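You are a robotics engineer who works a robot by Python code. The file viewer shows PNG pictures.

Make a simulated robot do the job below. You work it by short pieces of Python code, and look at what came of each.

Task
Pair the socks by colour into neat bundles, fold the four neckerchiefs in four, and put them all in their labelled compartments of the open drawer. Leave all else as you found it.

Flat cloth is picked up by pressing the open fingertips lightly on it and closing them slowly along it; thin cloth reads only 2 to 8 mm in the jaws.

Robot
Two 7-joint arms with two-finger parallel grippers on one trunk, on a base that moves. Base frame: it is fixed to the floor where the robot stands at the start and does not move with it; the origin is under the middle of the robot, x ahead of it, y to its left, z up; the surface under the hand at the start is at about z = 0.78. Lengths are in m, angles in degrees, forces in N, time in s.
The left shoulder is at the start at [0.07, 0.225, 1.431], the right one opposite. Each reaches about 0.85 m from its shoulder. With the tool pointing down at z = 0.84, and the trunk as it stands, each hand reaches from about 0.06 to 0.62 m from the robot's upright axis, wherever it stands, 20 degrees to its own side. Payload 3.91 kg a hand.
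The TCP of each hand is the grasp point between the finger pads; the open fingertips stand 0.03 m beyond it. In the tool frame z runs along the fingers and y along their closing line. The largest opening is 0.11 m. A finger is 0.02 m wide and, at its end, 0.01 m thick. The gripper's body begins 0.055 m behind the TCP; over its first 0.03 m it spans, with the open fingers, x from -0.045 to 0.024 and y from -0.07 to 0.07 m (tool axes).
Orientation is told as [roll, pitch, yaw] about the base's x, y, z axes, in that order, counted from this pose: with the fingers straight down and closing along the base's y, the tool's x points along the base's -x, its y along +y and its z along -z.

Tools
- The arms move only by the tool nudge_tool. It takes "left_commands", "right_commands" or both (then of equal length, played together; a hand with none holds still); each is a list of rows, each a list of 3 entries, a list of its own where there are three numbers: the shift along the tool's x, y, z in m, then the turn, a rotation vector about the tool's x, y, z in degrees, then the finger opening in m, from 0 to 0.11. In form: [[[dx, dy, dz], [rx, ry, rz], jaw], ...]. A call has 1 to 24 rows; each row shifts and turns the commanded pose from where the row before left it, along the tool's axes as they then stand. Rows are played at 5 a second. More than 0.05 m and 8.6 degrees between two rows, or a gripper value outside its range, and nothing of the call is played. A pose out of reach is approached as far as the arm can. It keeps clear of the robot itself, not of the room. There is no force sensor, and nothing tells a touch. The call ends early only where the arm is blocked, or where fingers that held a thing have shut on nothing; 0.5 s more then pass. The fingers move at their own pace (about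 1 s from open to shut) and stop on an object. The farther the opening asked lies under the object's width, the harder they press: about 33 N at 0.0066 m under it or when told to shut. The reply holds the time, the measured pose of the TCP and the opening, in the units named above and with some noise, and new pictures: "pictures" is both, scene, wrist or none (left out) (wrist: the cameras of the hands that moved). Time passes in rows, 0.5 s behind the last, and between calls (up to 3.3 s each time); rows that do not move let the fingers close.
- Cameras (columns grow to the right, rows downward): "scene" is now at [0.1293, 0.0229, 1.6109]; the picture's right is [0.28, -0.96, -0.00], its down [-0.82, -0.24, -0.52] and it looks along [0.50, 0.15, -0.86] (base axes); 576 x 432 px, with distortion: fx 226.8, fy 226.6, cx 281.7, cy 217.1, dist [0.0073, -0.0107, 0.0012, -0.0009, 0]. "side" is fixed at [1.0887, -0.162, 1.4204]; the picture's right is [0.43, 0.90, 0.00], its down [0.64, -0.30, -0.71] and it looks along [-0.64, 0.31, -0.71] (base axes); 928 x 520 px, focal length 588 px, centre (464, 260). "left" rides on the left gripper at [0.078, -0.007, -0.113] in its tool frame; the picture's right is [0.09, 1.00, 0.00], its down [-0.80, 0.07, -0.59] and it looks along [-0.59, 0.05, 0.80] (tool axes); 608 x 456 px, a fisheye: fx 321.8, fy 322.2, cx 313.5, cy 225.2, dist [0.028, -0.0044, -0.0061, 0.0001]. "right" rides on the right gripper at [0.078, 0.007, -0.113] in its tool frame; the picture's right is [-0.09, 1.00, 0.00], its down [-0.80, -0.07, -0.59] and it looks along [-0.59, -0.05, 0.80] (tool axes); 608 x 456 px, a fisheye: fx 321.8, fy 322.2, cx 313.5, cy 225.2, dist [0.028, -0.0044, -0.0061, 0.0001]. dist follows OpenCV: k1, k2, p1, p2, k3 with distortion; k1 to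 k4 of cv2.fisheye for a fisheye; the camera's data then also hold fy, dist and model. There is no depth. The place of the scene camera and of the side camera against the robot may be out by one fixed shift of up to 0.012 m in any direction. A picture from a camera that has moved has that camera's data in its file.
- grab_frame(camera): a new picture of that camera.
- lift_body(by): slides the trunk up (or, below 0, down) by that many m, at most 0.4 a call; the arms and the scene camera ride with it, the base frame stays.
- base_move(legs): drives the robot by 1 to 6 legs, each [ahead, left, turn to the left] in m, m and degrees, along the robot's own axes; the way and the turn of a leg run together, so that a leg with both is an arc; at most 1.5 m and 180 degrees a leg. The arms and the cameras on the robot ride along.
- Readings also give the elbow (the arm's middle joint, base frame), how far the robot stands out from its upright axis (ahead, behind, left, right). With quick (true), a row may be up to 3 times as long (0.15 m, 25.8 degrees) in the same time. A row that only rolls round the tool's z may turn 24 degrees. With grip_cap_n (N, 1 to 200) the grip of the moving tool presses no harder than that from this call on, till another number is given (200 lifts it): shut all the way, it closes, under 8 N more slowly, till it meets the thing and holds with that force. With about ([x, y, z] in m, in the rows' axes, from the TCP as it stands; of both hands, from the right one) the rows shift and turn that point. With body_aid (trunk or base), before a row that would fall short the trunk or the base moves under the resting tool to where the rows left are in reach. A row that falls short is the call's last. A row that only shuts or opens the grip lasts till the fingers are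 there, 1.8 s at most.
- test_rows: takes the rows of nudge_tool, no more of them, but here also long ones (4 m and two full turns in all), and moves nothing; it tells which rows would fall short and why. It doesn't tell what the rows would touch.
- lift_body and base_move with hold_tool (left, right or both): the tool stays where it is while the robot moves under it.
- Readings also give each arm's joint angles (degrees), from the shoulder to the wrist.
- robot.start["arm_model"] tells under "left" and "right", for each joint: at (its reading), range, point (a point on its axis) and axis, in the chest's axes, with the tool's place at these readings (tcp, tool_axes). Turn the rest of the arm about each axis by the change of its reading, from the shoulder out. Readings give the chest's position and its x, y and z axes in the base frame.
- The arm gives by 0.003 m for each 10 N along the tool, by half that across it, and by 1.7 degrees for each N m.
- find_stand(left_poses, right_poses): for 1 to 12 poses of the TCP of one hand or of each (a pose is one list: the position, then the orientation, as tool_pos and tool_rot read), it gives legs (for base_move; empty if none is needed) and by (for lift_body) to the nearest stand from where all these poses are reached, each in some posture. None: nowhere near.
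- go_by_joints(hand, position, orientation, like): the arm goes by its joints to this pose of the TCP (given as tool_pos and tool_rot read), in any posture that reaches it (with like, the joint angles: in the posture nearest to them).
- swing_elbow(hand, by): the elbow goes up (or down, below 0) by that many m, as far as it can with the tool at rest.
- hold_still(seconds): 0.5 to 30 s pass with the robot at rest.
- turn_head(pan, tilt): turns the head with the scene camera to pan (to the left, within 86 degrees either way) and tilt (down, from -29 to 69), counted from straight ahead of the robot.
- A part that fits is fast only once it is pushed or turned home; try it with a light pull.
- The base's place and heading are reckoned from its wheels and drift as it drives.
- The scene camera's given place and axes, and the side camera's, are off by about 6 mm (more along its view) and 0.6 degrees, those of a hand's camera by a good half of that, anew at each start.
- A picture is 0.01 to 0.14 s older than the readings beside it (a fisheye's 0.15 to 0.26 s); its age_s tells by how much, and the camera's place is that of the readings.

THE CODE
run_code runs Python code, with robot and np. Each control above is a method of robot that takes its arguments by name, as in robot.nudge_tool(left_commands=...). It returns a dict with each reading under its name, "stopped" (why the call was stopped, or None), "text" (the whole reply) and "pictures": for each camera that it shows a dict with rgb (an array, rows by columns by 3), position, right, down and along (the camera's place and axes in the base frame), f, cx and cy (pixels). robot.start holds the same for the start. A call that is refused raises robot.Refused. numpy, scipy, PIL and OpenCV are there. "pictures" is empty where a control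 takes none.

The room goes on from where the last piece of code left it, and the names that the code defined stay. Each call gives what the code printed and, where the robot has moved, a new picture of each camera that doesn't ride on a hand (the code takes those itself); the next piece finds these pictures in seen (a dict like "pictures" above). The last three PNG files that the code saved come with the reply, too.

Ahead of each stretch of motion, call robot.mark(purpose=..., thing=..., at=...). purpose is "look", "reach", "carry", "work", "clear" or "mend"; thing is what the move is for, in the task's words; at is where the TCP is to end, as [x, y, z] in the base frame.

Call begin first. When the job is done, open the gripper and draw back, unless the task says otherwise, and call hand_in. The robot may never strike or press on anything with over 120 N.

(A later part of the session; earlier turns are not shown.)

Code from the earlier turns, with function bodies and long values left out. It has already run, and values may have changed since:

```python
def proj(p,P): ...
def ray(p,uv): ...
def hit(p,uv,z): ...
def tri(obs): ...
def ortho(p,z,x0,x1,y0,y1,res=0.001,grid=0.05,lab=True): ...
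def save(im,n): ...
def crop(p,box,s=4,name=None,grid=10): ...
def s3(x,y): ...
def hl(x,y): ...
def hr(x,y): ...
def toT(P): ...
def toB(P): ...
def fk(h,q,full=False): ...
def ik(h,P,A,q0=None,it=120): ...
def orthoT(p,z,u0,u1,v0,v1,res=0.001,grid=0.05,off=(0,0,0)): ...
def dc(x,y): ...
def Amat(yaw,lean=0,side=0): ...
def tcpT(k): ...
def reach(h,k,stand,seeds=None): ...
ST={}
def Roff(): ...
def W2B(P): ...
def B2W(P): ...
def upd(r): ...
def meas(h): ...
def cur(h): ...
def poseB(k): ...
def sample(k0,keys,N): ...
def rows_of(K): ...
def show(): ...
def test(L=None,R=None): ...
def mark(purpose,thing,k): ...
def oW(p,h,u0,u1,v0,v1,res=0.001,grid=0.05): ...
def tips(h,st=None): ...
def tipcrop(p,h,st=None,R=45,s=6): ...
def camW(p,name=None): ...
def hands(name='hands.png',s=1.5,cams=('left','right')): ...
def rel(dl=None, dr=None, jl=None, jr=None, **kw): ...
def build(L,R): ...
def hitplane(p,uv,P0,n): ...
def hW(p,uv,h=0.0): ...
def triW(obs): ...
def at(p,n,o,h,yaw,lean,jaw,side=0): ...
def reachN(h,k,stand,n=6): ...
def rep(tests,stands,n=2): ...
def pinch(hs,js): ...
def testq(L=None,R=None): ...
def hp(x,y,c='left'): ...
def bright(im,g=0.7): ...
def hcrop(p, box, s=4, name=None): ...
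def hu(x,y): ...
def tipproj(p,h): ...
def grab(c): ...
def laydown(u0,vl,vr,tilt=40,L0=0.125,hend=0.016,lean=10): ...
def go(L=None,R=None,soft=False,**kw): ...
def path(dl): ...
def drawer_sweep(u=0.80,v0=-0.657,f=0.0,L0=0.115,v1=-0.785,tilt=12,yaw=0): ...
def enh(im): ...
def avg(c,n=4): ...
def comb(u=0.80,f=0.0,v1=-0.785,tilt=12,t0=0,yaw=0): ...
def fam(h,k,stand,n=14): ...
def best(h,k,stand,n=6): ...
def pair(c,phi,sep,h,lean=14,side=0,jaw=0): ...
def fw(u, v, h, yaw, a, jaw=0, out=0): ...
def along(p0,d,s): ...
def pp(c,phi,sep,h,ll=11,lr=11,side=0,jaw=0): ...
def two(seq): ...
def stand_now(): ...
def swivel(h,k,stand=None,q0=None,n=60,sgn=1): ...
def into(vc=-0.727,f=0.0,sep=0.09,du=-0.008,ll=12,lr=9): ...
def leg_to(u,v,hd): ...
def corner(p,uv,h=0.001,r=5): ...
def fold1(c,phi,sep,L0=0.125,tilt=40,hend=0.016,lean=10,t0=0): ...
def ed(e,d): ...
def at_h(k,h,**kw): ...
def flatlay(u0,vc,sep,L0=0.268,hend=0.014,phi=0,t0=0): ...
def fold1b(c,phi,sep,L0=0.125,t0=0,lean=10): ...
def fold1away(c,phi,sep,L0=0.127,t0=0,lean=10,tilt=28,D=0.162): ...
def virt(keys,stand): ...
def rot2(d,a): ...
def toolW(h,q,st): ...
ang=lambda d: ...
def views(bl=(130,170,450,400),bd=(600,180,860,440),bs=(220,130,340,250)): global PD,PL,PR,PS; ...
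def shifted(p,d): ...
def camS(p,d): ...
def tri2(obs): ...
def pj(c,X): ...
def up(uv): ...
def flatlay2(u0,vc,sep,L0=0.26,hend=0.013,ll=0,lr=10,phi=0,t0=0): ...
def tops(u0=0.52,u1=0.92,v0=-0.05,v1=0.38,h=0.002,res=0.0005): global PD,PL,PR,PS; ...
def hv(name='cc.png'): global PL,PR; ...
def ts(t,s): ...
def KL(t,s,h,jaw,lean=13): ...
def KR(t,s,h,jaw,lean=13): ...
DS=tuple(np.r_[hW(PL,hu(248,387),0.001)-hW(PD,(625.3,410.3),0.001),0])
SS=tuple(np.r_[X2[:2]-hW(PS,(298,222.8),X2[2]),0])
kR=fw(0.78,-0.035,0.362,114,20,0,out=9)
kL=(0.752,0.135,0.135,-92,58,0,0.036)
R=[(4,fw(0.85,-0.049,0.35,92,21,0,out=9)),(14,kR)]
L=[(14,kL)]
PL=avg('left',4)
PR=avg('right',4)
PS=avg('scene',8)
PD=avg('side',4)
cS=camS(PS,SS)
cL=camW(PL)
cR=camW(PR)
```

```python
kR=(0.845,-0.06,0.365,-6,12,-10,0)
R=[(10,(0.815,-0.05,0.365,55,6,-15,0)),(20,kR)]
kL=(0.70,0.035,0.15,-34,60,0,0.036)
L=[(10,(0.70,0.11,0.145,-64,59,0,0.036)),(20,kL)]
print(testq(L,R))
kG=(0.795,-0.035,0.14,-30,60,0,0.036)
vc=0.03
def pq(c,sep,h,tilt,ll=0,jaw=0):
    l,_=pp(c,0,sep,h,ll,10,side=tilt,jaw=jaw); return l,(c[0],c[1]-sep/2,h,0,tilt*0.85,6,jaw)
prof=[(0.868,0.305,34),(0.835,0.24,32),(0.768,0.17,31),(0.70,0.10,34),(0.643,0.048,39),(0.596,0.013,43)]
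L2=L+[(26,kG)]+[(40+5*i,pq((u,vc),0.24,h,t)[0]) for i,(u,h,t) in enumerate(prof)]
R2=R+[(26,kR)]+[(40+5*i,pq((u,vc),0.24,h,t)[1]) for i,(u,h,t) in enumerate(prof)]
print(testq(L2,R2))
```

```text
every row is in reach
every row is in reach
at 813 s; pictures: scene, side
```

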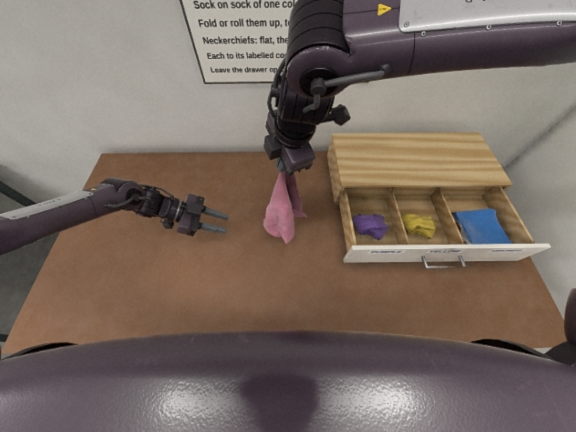

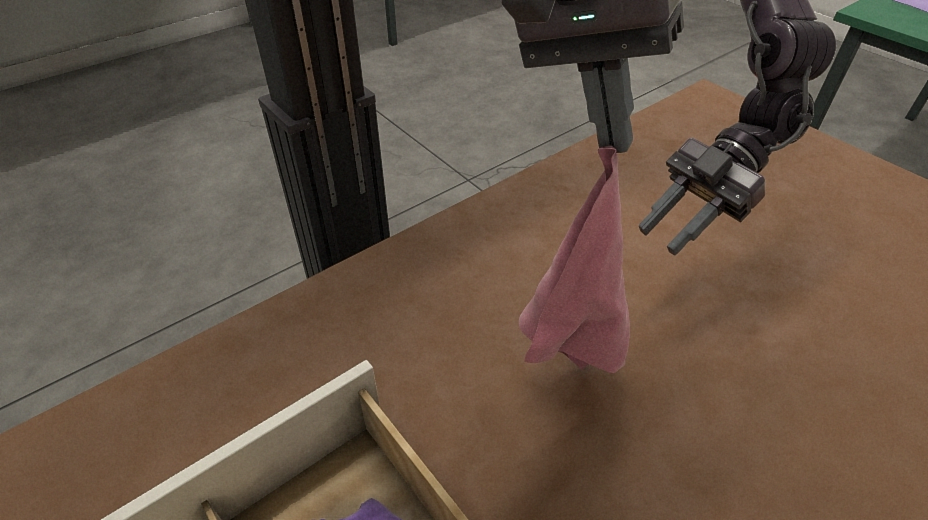

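```python
kR=(0.845,-0.06,0.372,-6,12,-10,0)
R=[(3,(0.785,-0.037,0.371,104,2,-18,0)),(11,(0.815,-0.05,0.372,52,6,-15,0)),(18,(0.84,-0.058,0.372,3,11,-11,0)),(21,kR)]
L=[(10,(0.70,0.11,0.145,-64,59,0,0.036)),(21,kL)]
mark('reach','pink neckerchief',kG)
go(L,R); show()
for i in range(8): grab('scene')
PL=avg('left',3); PR=avg('right',3); PS=avg('scene',4); PD=avg('side',3)
save(enh(hcrop(PR,(130,200,430,455),4)),'ca.png')
save(enh(hcrop(PL,(170,170,430,400),4)),'cb.png')
save(enh(bright(crop(PS,(245,145,345,250),9))),'cc.png')
```

```text
left off [ 0.   0.1 -0.5] [ 0.1 -0.  -0.1] w 0.0356
   right off [-0.3 -0.5  0.2] [ 0.5  0.2 -0.3] w 0.0018
left uvh [0.7    0.0351 0.1495] ypr [-33.9  60.   -0.1] w 0.0356 q [23.2, 57.5, -88.8, 117.8, 29.0, -23.9, 41.6]
right uvh [ 0.8447 -0.0605  0.3722] ypr [ -5.5  12.2 -10.3] w 0.0018 q [119.3, -0.8, -119.3, 76.1, -77.2, 21.4, 168.7]
t 817.5 base [ 0.282 -0.035] 0.1 chest z 1.3624 stopped None
at 818 s; pictures: scene, side, ca.png, cb.png, cc.png
```

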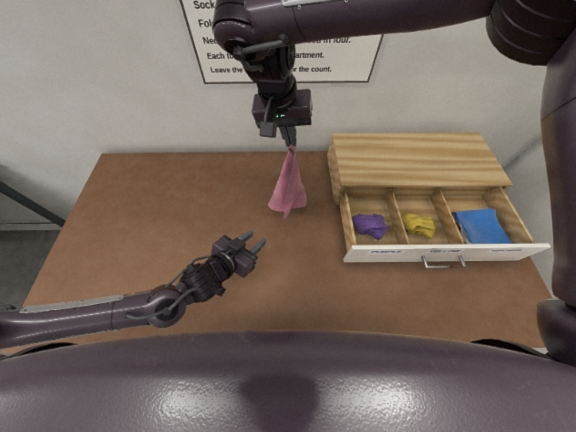

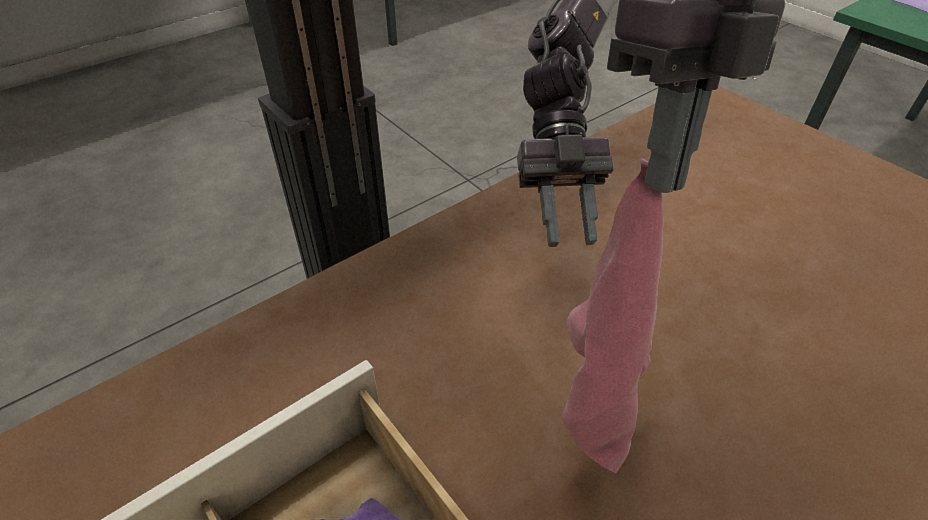

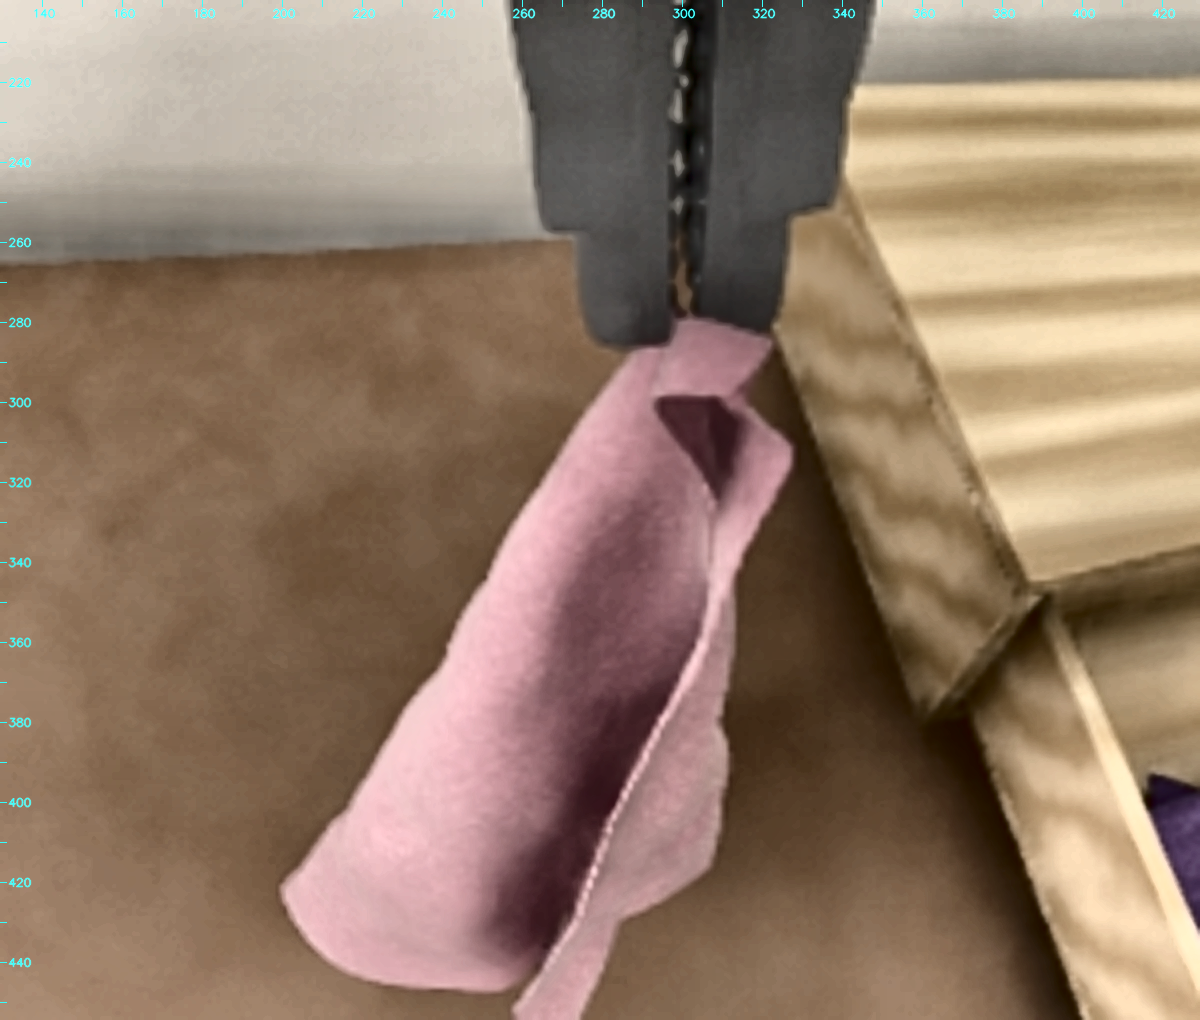

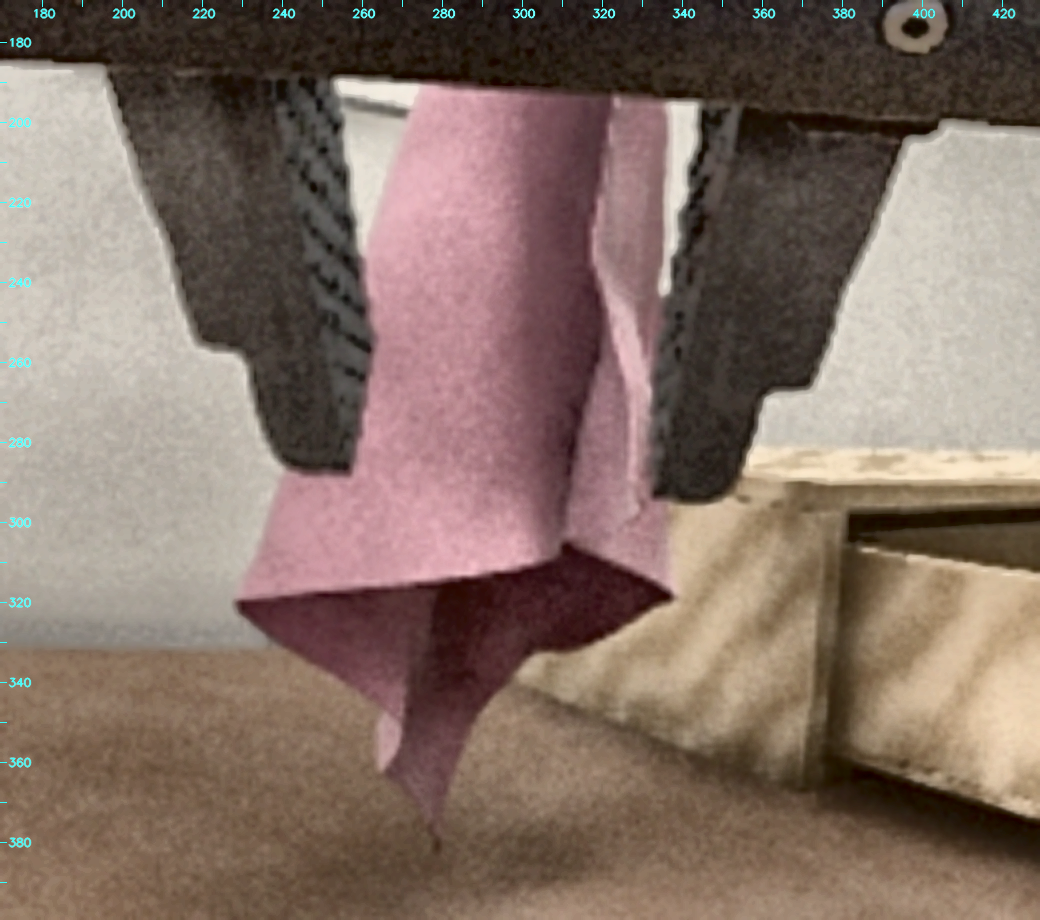

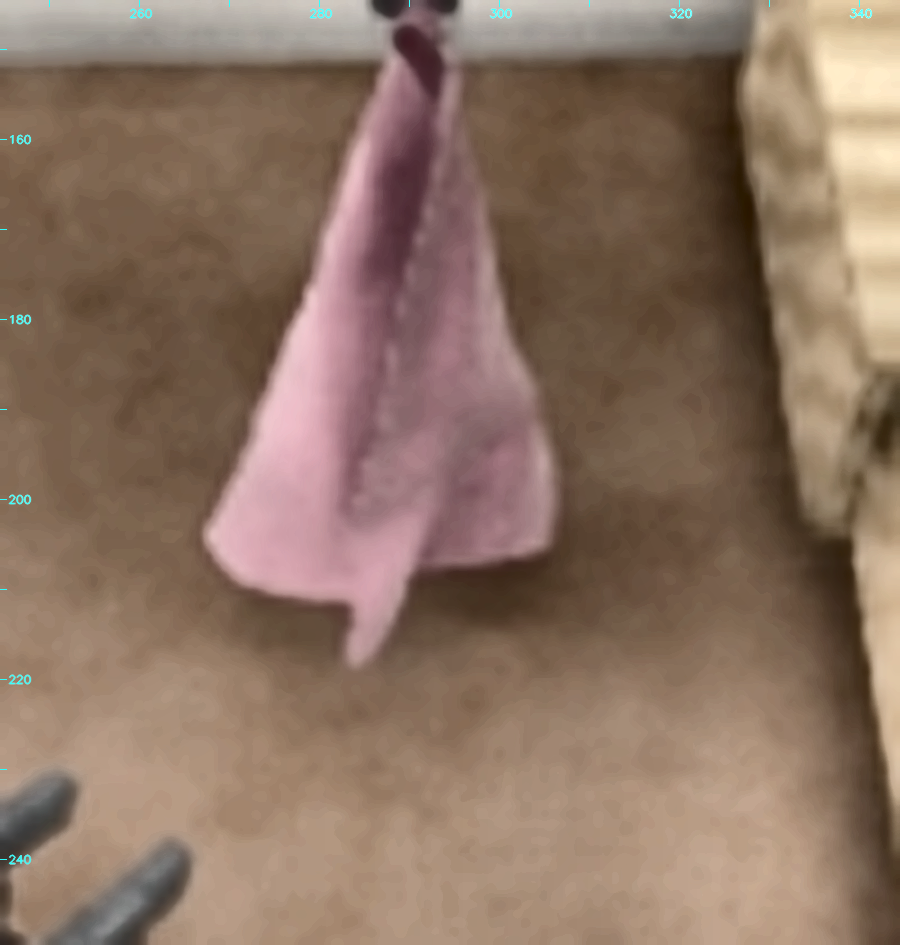

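```python
PL=avg('left',6); PR=avg('right',4); PS=avg('scene',8); PD=avg('side',4)
cS=camS(PS,SS); cL=camW(PL); cR=camW(PR); cD=camS(PD,DS)
save(enh(hcrop(PL,(285,200,355,330),8)),'cb.png')
save(enh(bright(crop(PD,(555,260,665,400),7))),'ca.png')
print('tip L+S',tri2([(cL,hu(326,300)),(cS,(284,218.7))]))
print('kink L+S',tri2([(cL,hu(330,270)),(cS,(283.3,211))]))
print('edge up L+S',tri2([(cL,hu(318,235)),(cS,(283.5,200))]))
print('lower edge root',tri2([(cL,hu(311,305)),(cS,(291,207.5))]))
print('lobe',tri2([(cL,hu(229,320)),(cS,(267,204))]),tri2([(cL,hu(229,320)),(cR,hu(200,421))]))
print('lobe R',tri2([(cL,hu(338,319)),(cS,(305.5,205))]),tri2([(cL,hu(338,319)),(cR,hu(307,416))]))
```

```text
tip L+S (array([ 0.7749, -0.0422,  0.1289]), [0.0014, 0.0014])
kink L+S (array([ 0.783 , -0.0437,  0.1559]), [0.0069, 0.0069])
edge up L+S (array([ 0.8041, -0.0441,  0.1866]), [0.0065, 0.0065])
lower edge root (array([ 0.826 , -0.0649,  0.1169]), [0.0001, 0.0001])
lobe (array([0.8493, 0.0148, 0.0993]), [0.0032, 0.0032]) (array([0.8538, 0.0105, 0.0972]), [0.0006, 0.0006])
lobe R (array([ 0.8472, -0.1175,  0.0978]), [0.0018, 0.0018]) (array([ 0.8437, -0.117 ,  0.0977]), [0.0002, 0.0002])
at 818 s; pictures: cb.png, ca.png
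```

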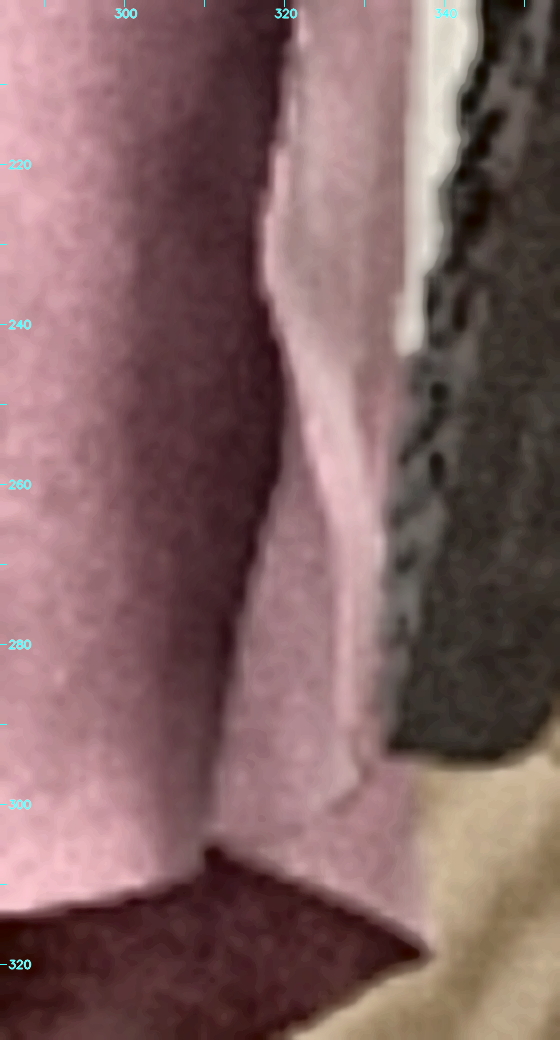

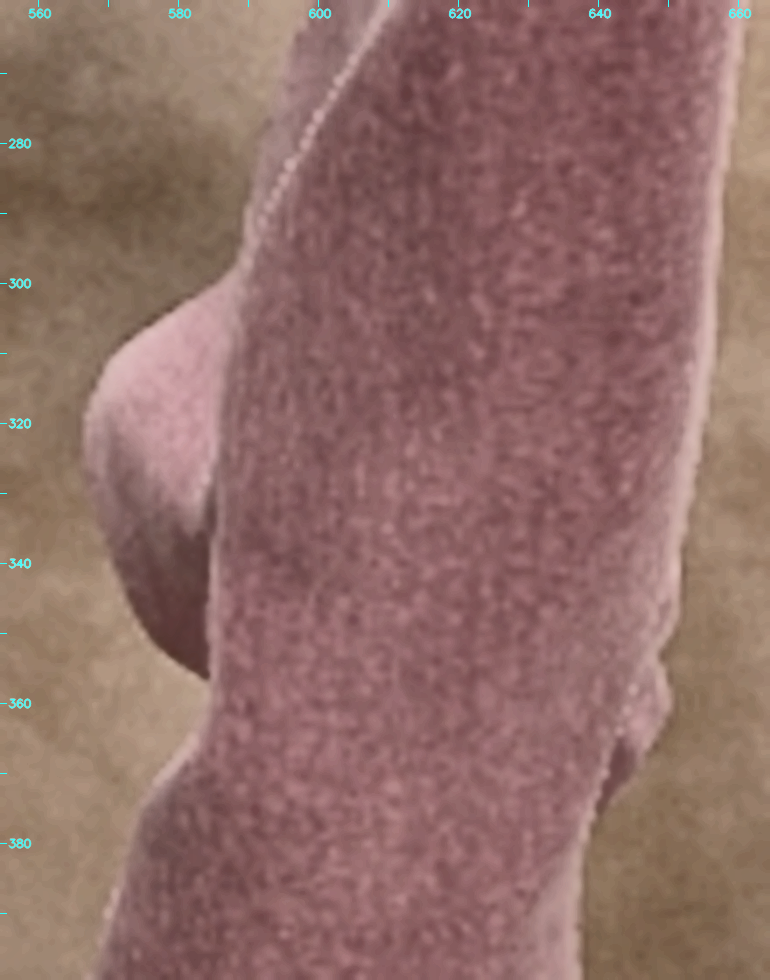

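```python
yaw=-28; e=np.array([np.cos(np.radians(yaw)),np.sin(np.radians(yaw))]); T=np.array([0.7745,-0.0445])
kG=(*(T+0.024*e),0.139,yaw,60,0,0.036)
L=[(5,(*(T-0.035*e),0.149,yaw,60,0,0.036)),(11,kG)]
print(testq(L,None))
mark('reach','pink neckerchief',kG)
go(L,None); show()
PL=avg('left',4); PR=avg('right',4); PS=avg('scene',8)
save(enh(hcrop(PR,(130,280,400,455),4)),'ca.png')
save(enh(hcrop(PL,(170,170,430,400),4)),'cb.png')
save(enh(bright(crop(PS,(245,165,325,250),11))),'cc.png')
```

```text
every row is in reach
   left off [ 0.5 -0.6  0.2] [-0.2 -0.   0.2] w 0.0356
left uvh [ 0.7962 -0.0564  0.1392] ypr [-28.2  60.    0.2] w 0.0356 q [28.6, 33.4, -82.5, 99.3, 23.6, -35.1, 44.4]
right uvh [ 0.8452 -0.0605  0.3715] ypr [ -5.5  12.2 -10.3] w 0.0018 q [119.2, -0.9, -119.3, 76.0, -77.2, 21.4, 168.7]
t 820.7 base [ 0.282 -0.035] 0.1 chest z 1.3623 stopped None
at 821 s; pictures: scene, side, ca.png, cb.png, cc.png
```

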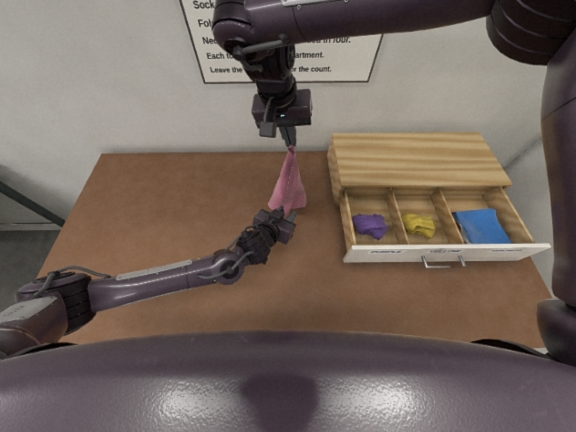

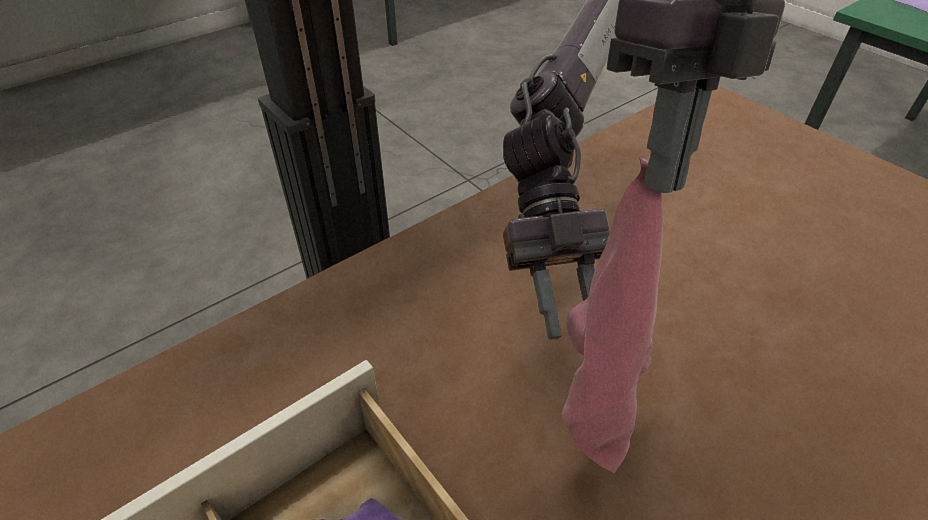

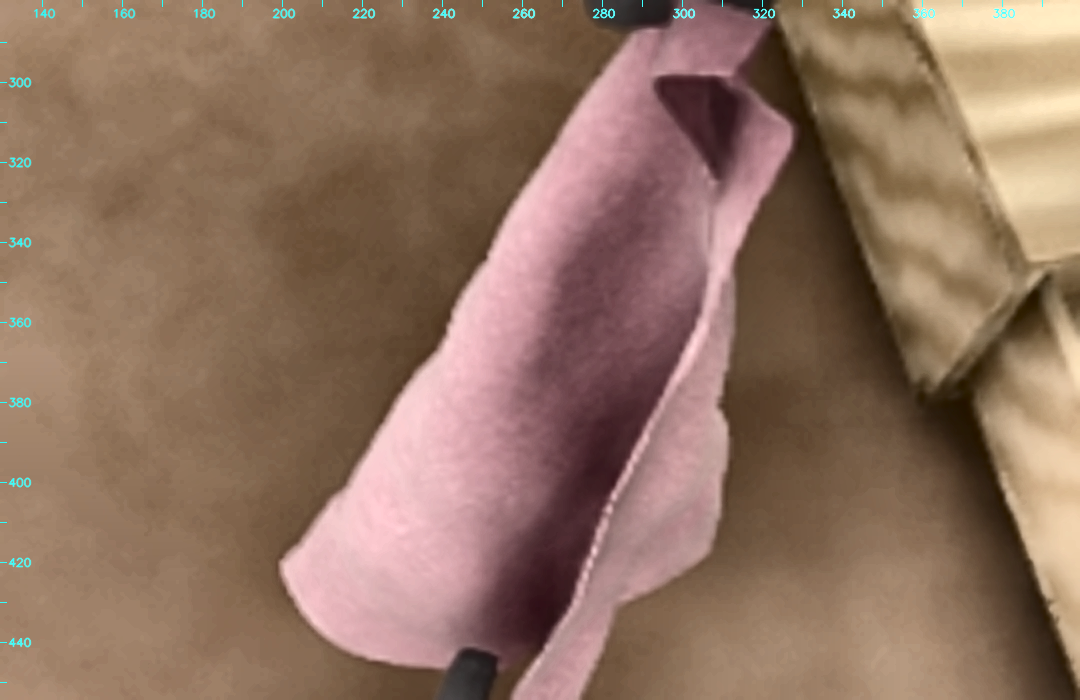

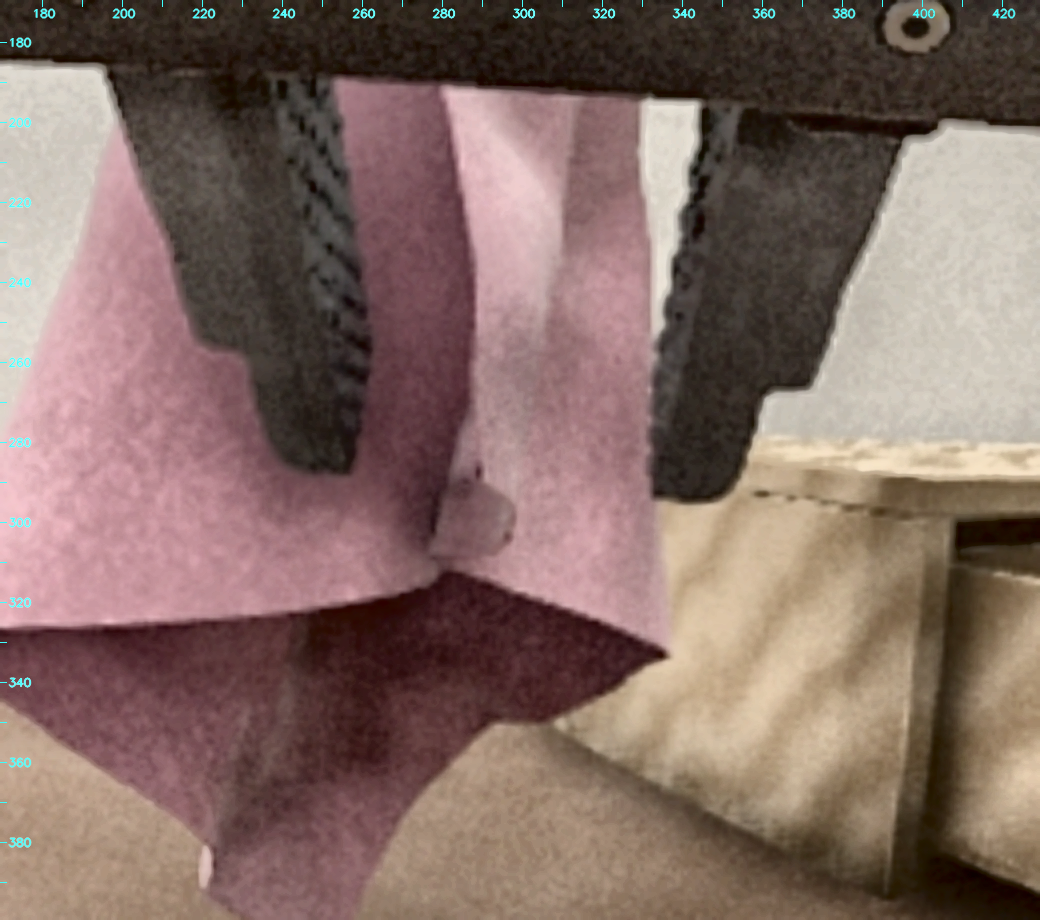

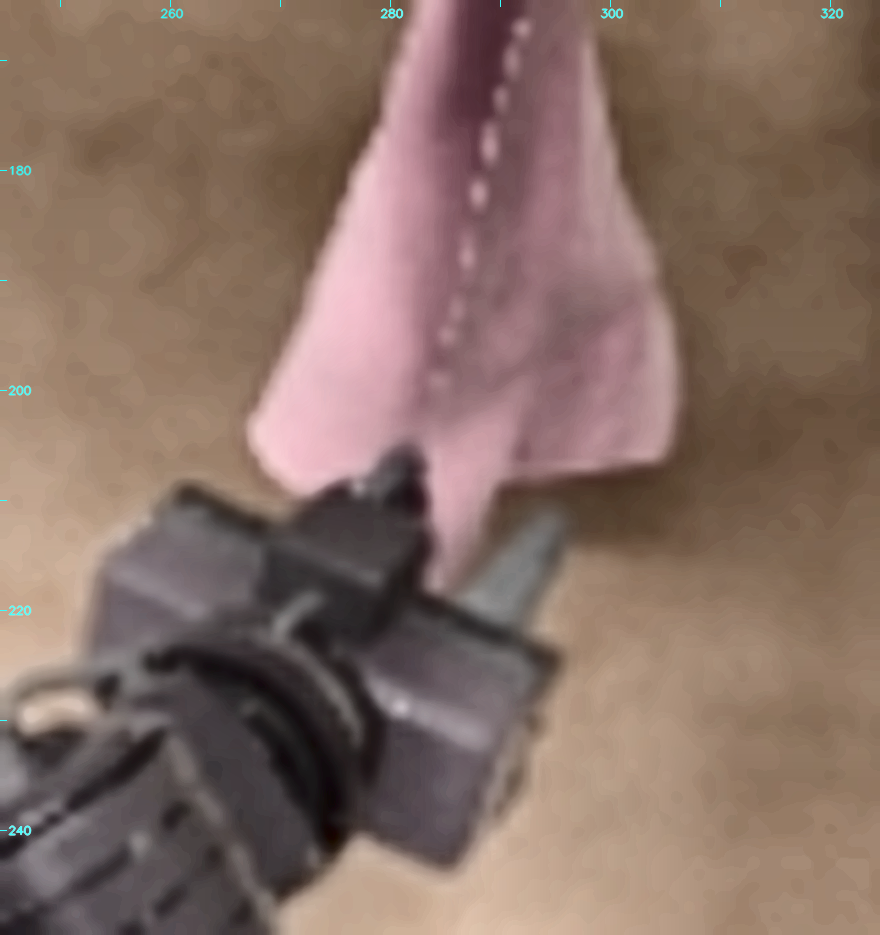

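```python
pinch('l',[0.02,0])
assert ST['left_width']>0.0004, 'nothing held'
vc=0.03
kl,kr=pq((0.865,vc),0.23,0.305,34,ll=-2); kr=(*kr[:3],-5,28,0,0)
print(kl,kr)
L=[(5,(0.782,0.01,0.158,-42,50,6,0)),(11,(0.80,0.09,0.205,-60,33,15,0)),(17,(0.84,0.133,0.268,-78,14,26,0)),(22,kl)]
R=[(5,(0.85,-0.066,0.352,-6,16,-8,0)),(11,(0.857,-0.076,0.33,-6,21,-5,0)),(22,kr)]
print(testq(L,R))
mark('work','pink neckerchief',kl)
go(L,R); show()
for i in range(6): grab('scene')
PL=avg('left',3); PR=avg('right',3); PS=avg('scene',4); PD=avg('side',3)
save(enh(hcrop(PR,(30,170,400,455),3)),'ca.png')
save(enh(bright(crop(PD,(580,120,860,460),3))),'cb.png')
save(enh(bright(crop(PS,(200,125,330,235),8))),'cc.png')
```

```text
pinch 0.0018 0.0018 1.4
(np.float64(0.865), np.float64(0.14500000000000002), 0.305, -90, -2, 34, 0) (0.865, -0.085, 0.305, -5, 28, 0, 0)
every row is in reach
   left off [-0.9 -0.9  0.5] [ 0.2 -0.   0.3] w 0.0018
   right off [-1.   0.6  0.3] [-0.4 -0.3  0.3] w 0.0018
left uvh [0.8641 0.1441 0.3055] ypr [-89.8  -2.   34.3] w 0.0018 q [79.2, 46.7, -80.5, 107.5, -75.2, -36.8, 52.7]
right uvh [ 0.864  -0.0844  0.3053] ypr [-5.4 27.7  0.3] w 0.0018 q [107.1, 17.7, -113.1, 95.7, -66.9, -13.2, 172.7]
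t 827.7 base [ 0.282 -0.035] 0.1 chest z 1.3621 stopped None
at 829 s; pictures: scene, side, ca.png, cb.png, cc.png
```

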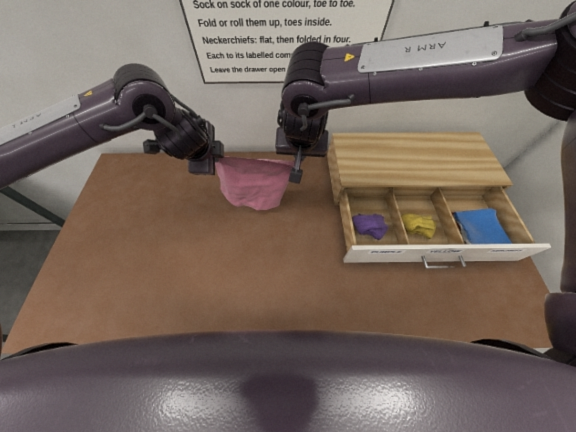

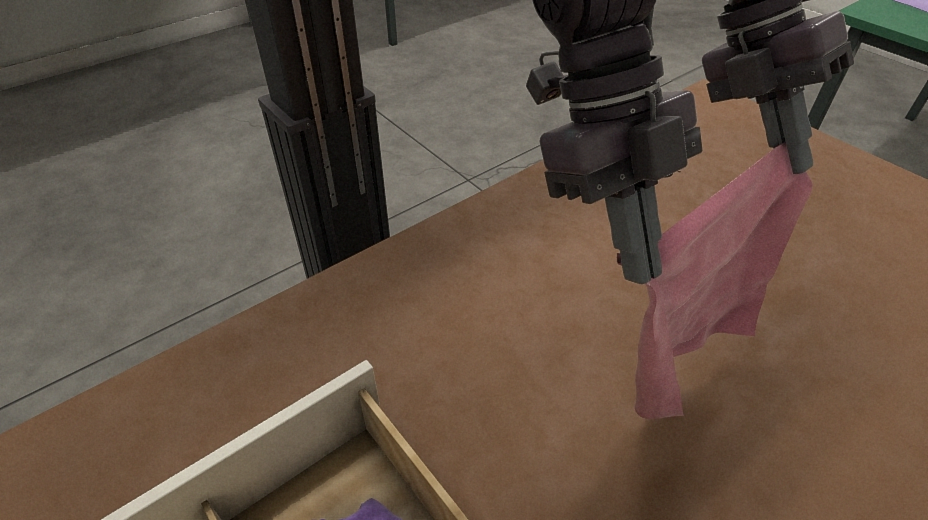

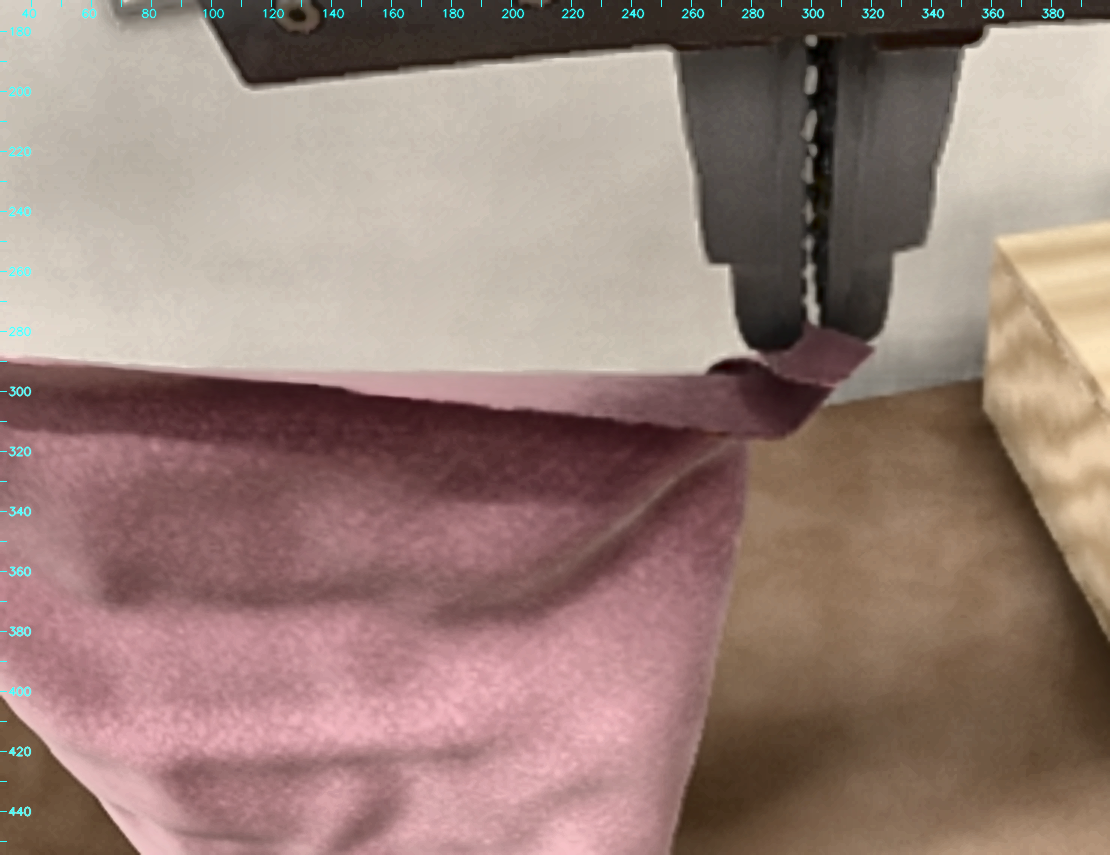

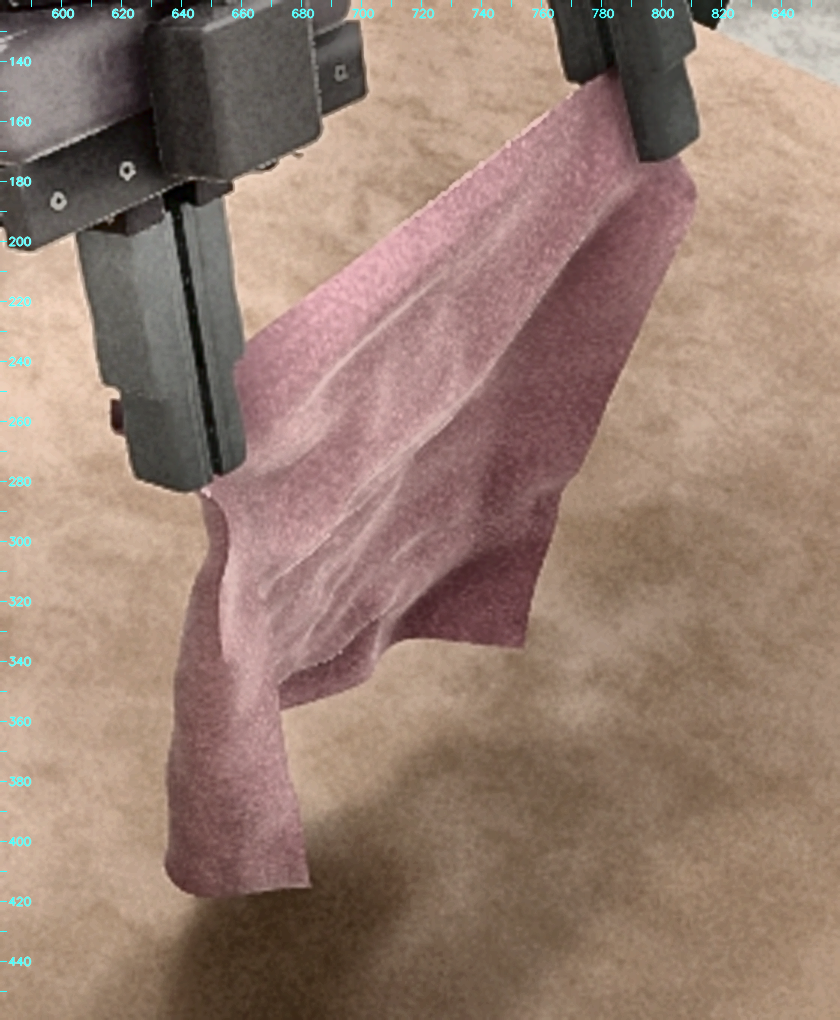

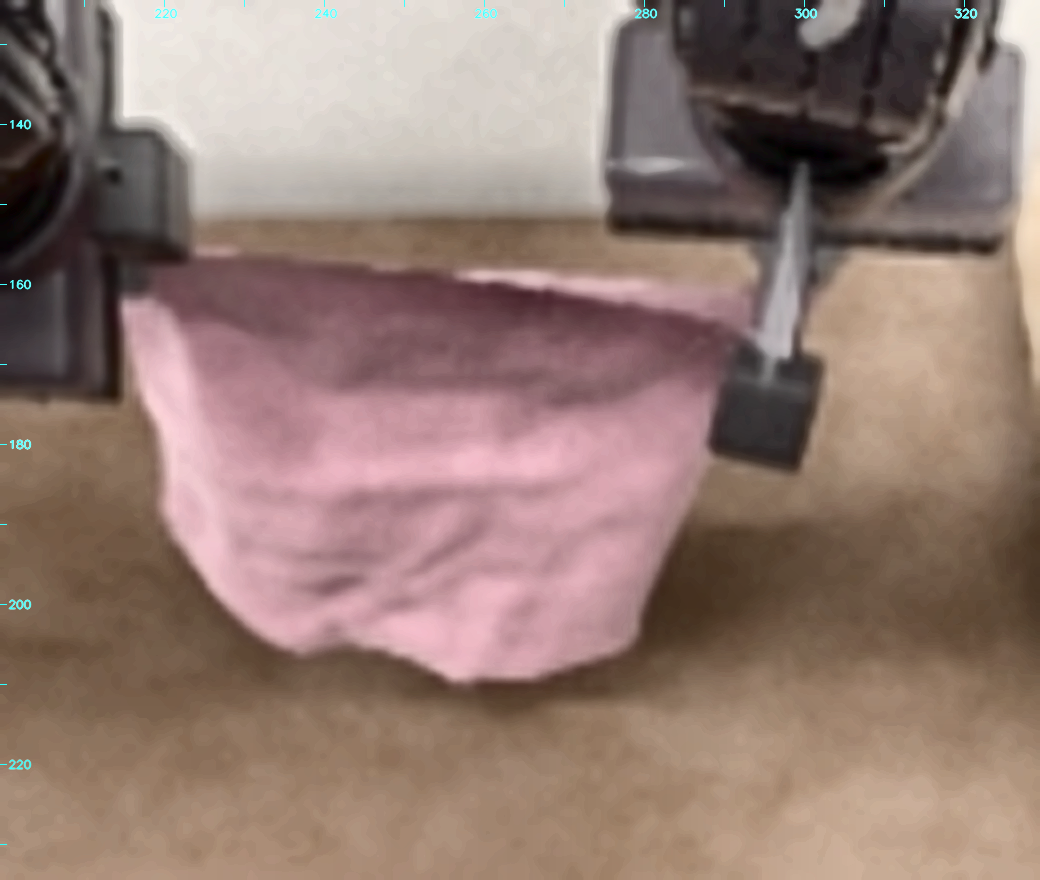

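```python
PL=avg('left',4); PR=avg('right',4); PS=avg('scene',6); PD=avg('side',4)
cS=camS(PS,SS); cL=camW(PL); cR=camW(PR); cD=camS(PD,DS)
save(enh(hcrop(PL,(220,170,500,420),4)),'ca.png')
print('right fold',tri2([(cD,(636,410)),(cS,(279,205))]))
print('mid',tri2([(cD,(673,356)),(cS,(257,210))]))
```

```text
right fold (array([ 0.8748, -0.0242,  0.0568]), [0.0004, 0.0004])
mid (array([0.8544, 0.0594, 0.0609]), [0.0049, 0.0049])
at 829 s; pictures: ca.png
```

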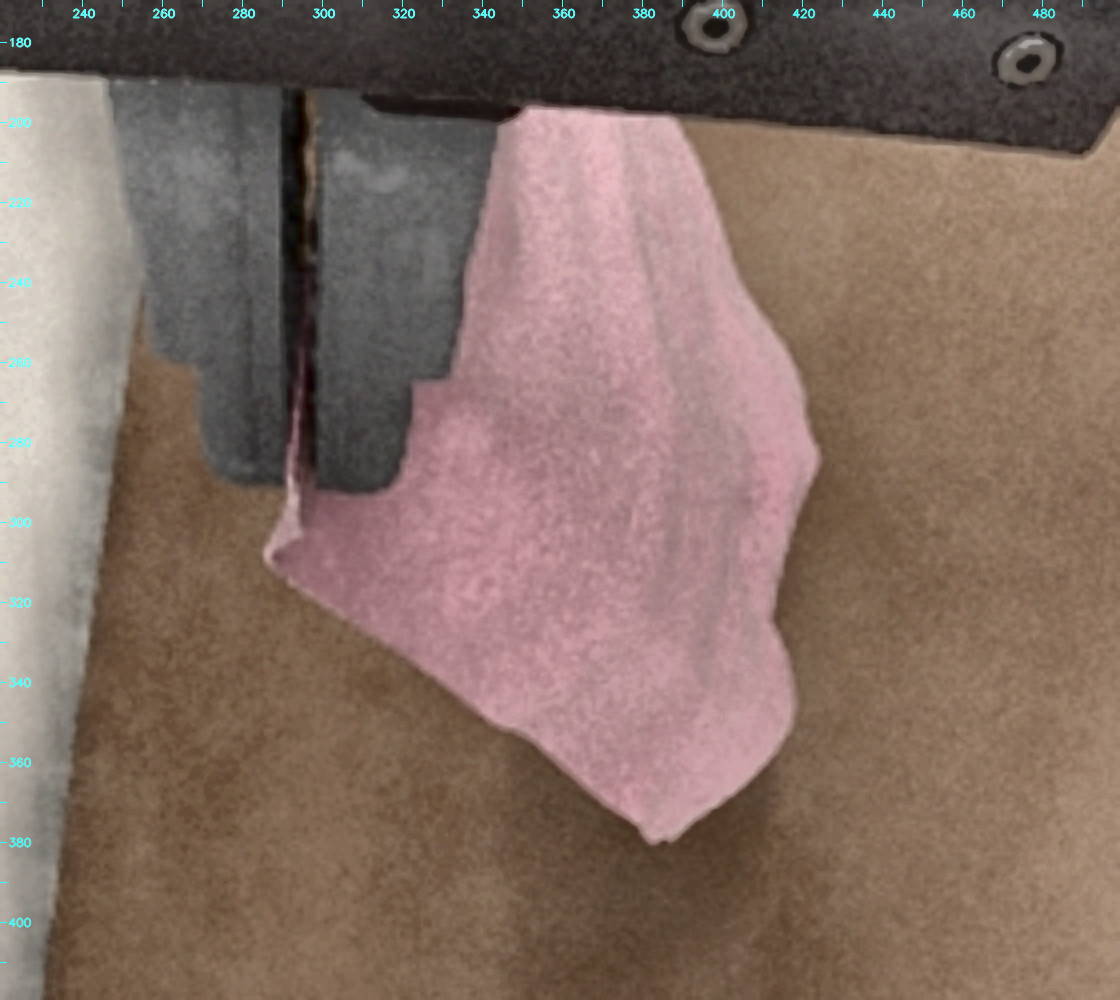

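```python
def pz(c,hl,hr,tilt,sep=0.231,ll=0,jaw=0,yr=-8):
    s=np.sqrt(sep**2-(hl-hr)**2)
    return (c[0],c[1]+s/2,hl,-90,ll,tilt,jaw),(c[0],c[1]-s/2,hr,yr,tilt*0.85,0,jaw)
seq=[(4,pz((0.864,0.033),0.276,0.250,34)),(10,pz((0.848,0.075),0.262,0.236,33,yr=-14)),(16,pz((0.818,0.112),0.236,0.214,32,yr=-18))]
print(testq(*two(seq)))
mark('work','pink neckerchief',(0.596,-0.03,0.013,-8,36,0,0))
go(*two(seq)); show()
PL=avg('left',3); PS=avg('scene',4); PD=avg('side',3)
save(enh(hcrop(PL,(200,170,500,420),4)),'ca.png')
save(enh(bright(crop(PD,(580,150,860,460),3))),'cb.png')
save(enh(bright(crop(PS,(170,145,320,245),7))),'cc.png')
```

```text
right hand would fall short: row 11, 12, 13, 14, 16 (row 11: joint 5, 7 at its end (1 is at the shoulder); short by 0.009 m and 1.0 degrees; another posture of the arm reaches the last pose; with body_aid the robot looks for a pla
   left off [ 25.1 -30.3  22.3] [-0.5 -0.1  0.9] w 0.0018
   right off [ 31.  -35.4  21.2] [3.9 1.2 0.4] w 0.0018
['right hand out of reach, approached as far as the arm can: row 11 (row 11: joint 5, 7 at its end (1 is at the shoulder); short by 0.009 m and 1.0 degrees)']
left uvh [0.8431 0.1966 0.2583] ypr [-90.5  -0.1  32.9] w 0.0018 q [72.7, 59.0, -82.5, 111.1, -61.1, -35.0, 40.2]
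right uvh [ 0.849  -0.0384  0.2352] ypr [-14.1  28.4   0.4] w 0.0018 q [77.9, 10.0, -88.6, 81.4, -83.8, -40.1, 173.7]
t 831.7 base [ 0.282 -0.035] 0.1 chest z 1.3627 stopped None
at 833 s; pictures: scene, side, ca.png, cb.png, cc.png
```

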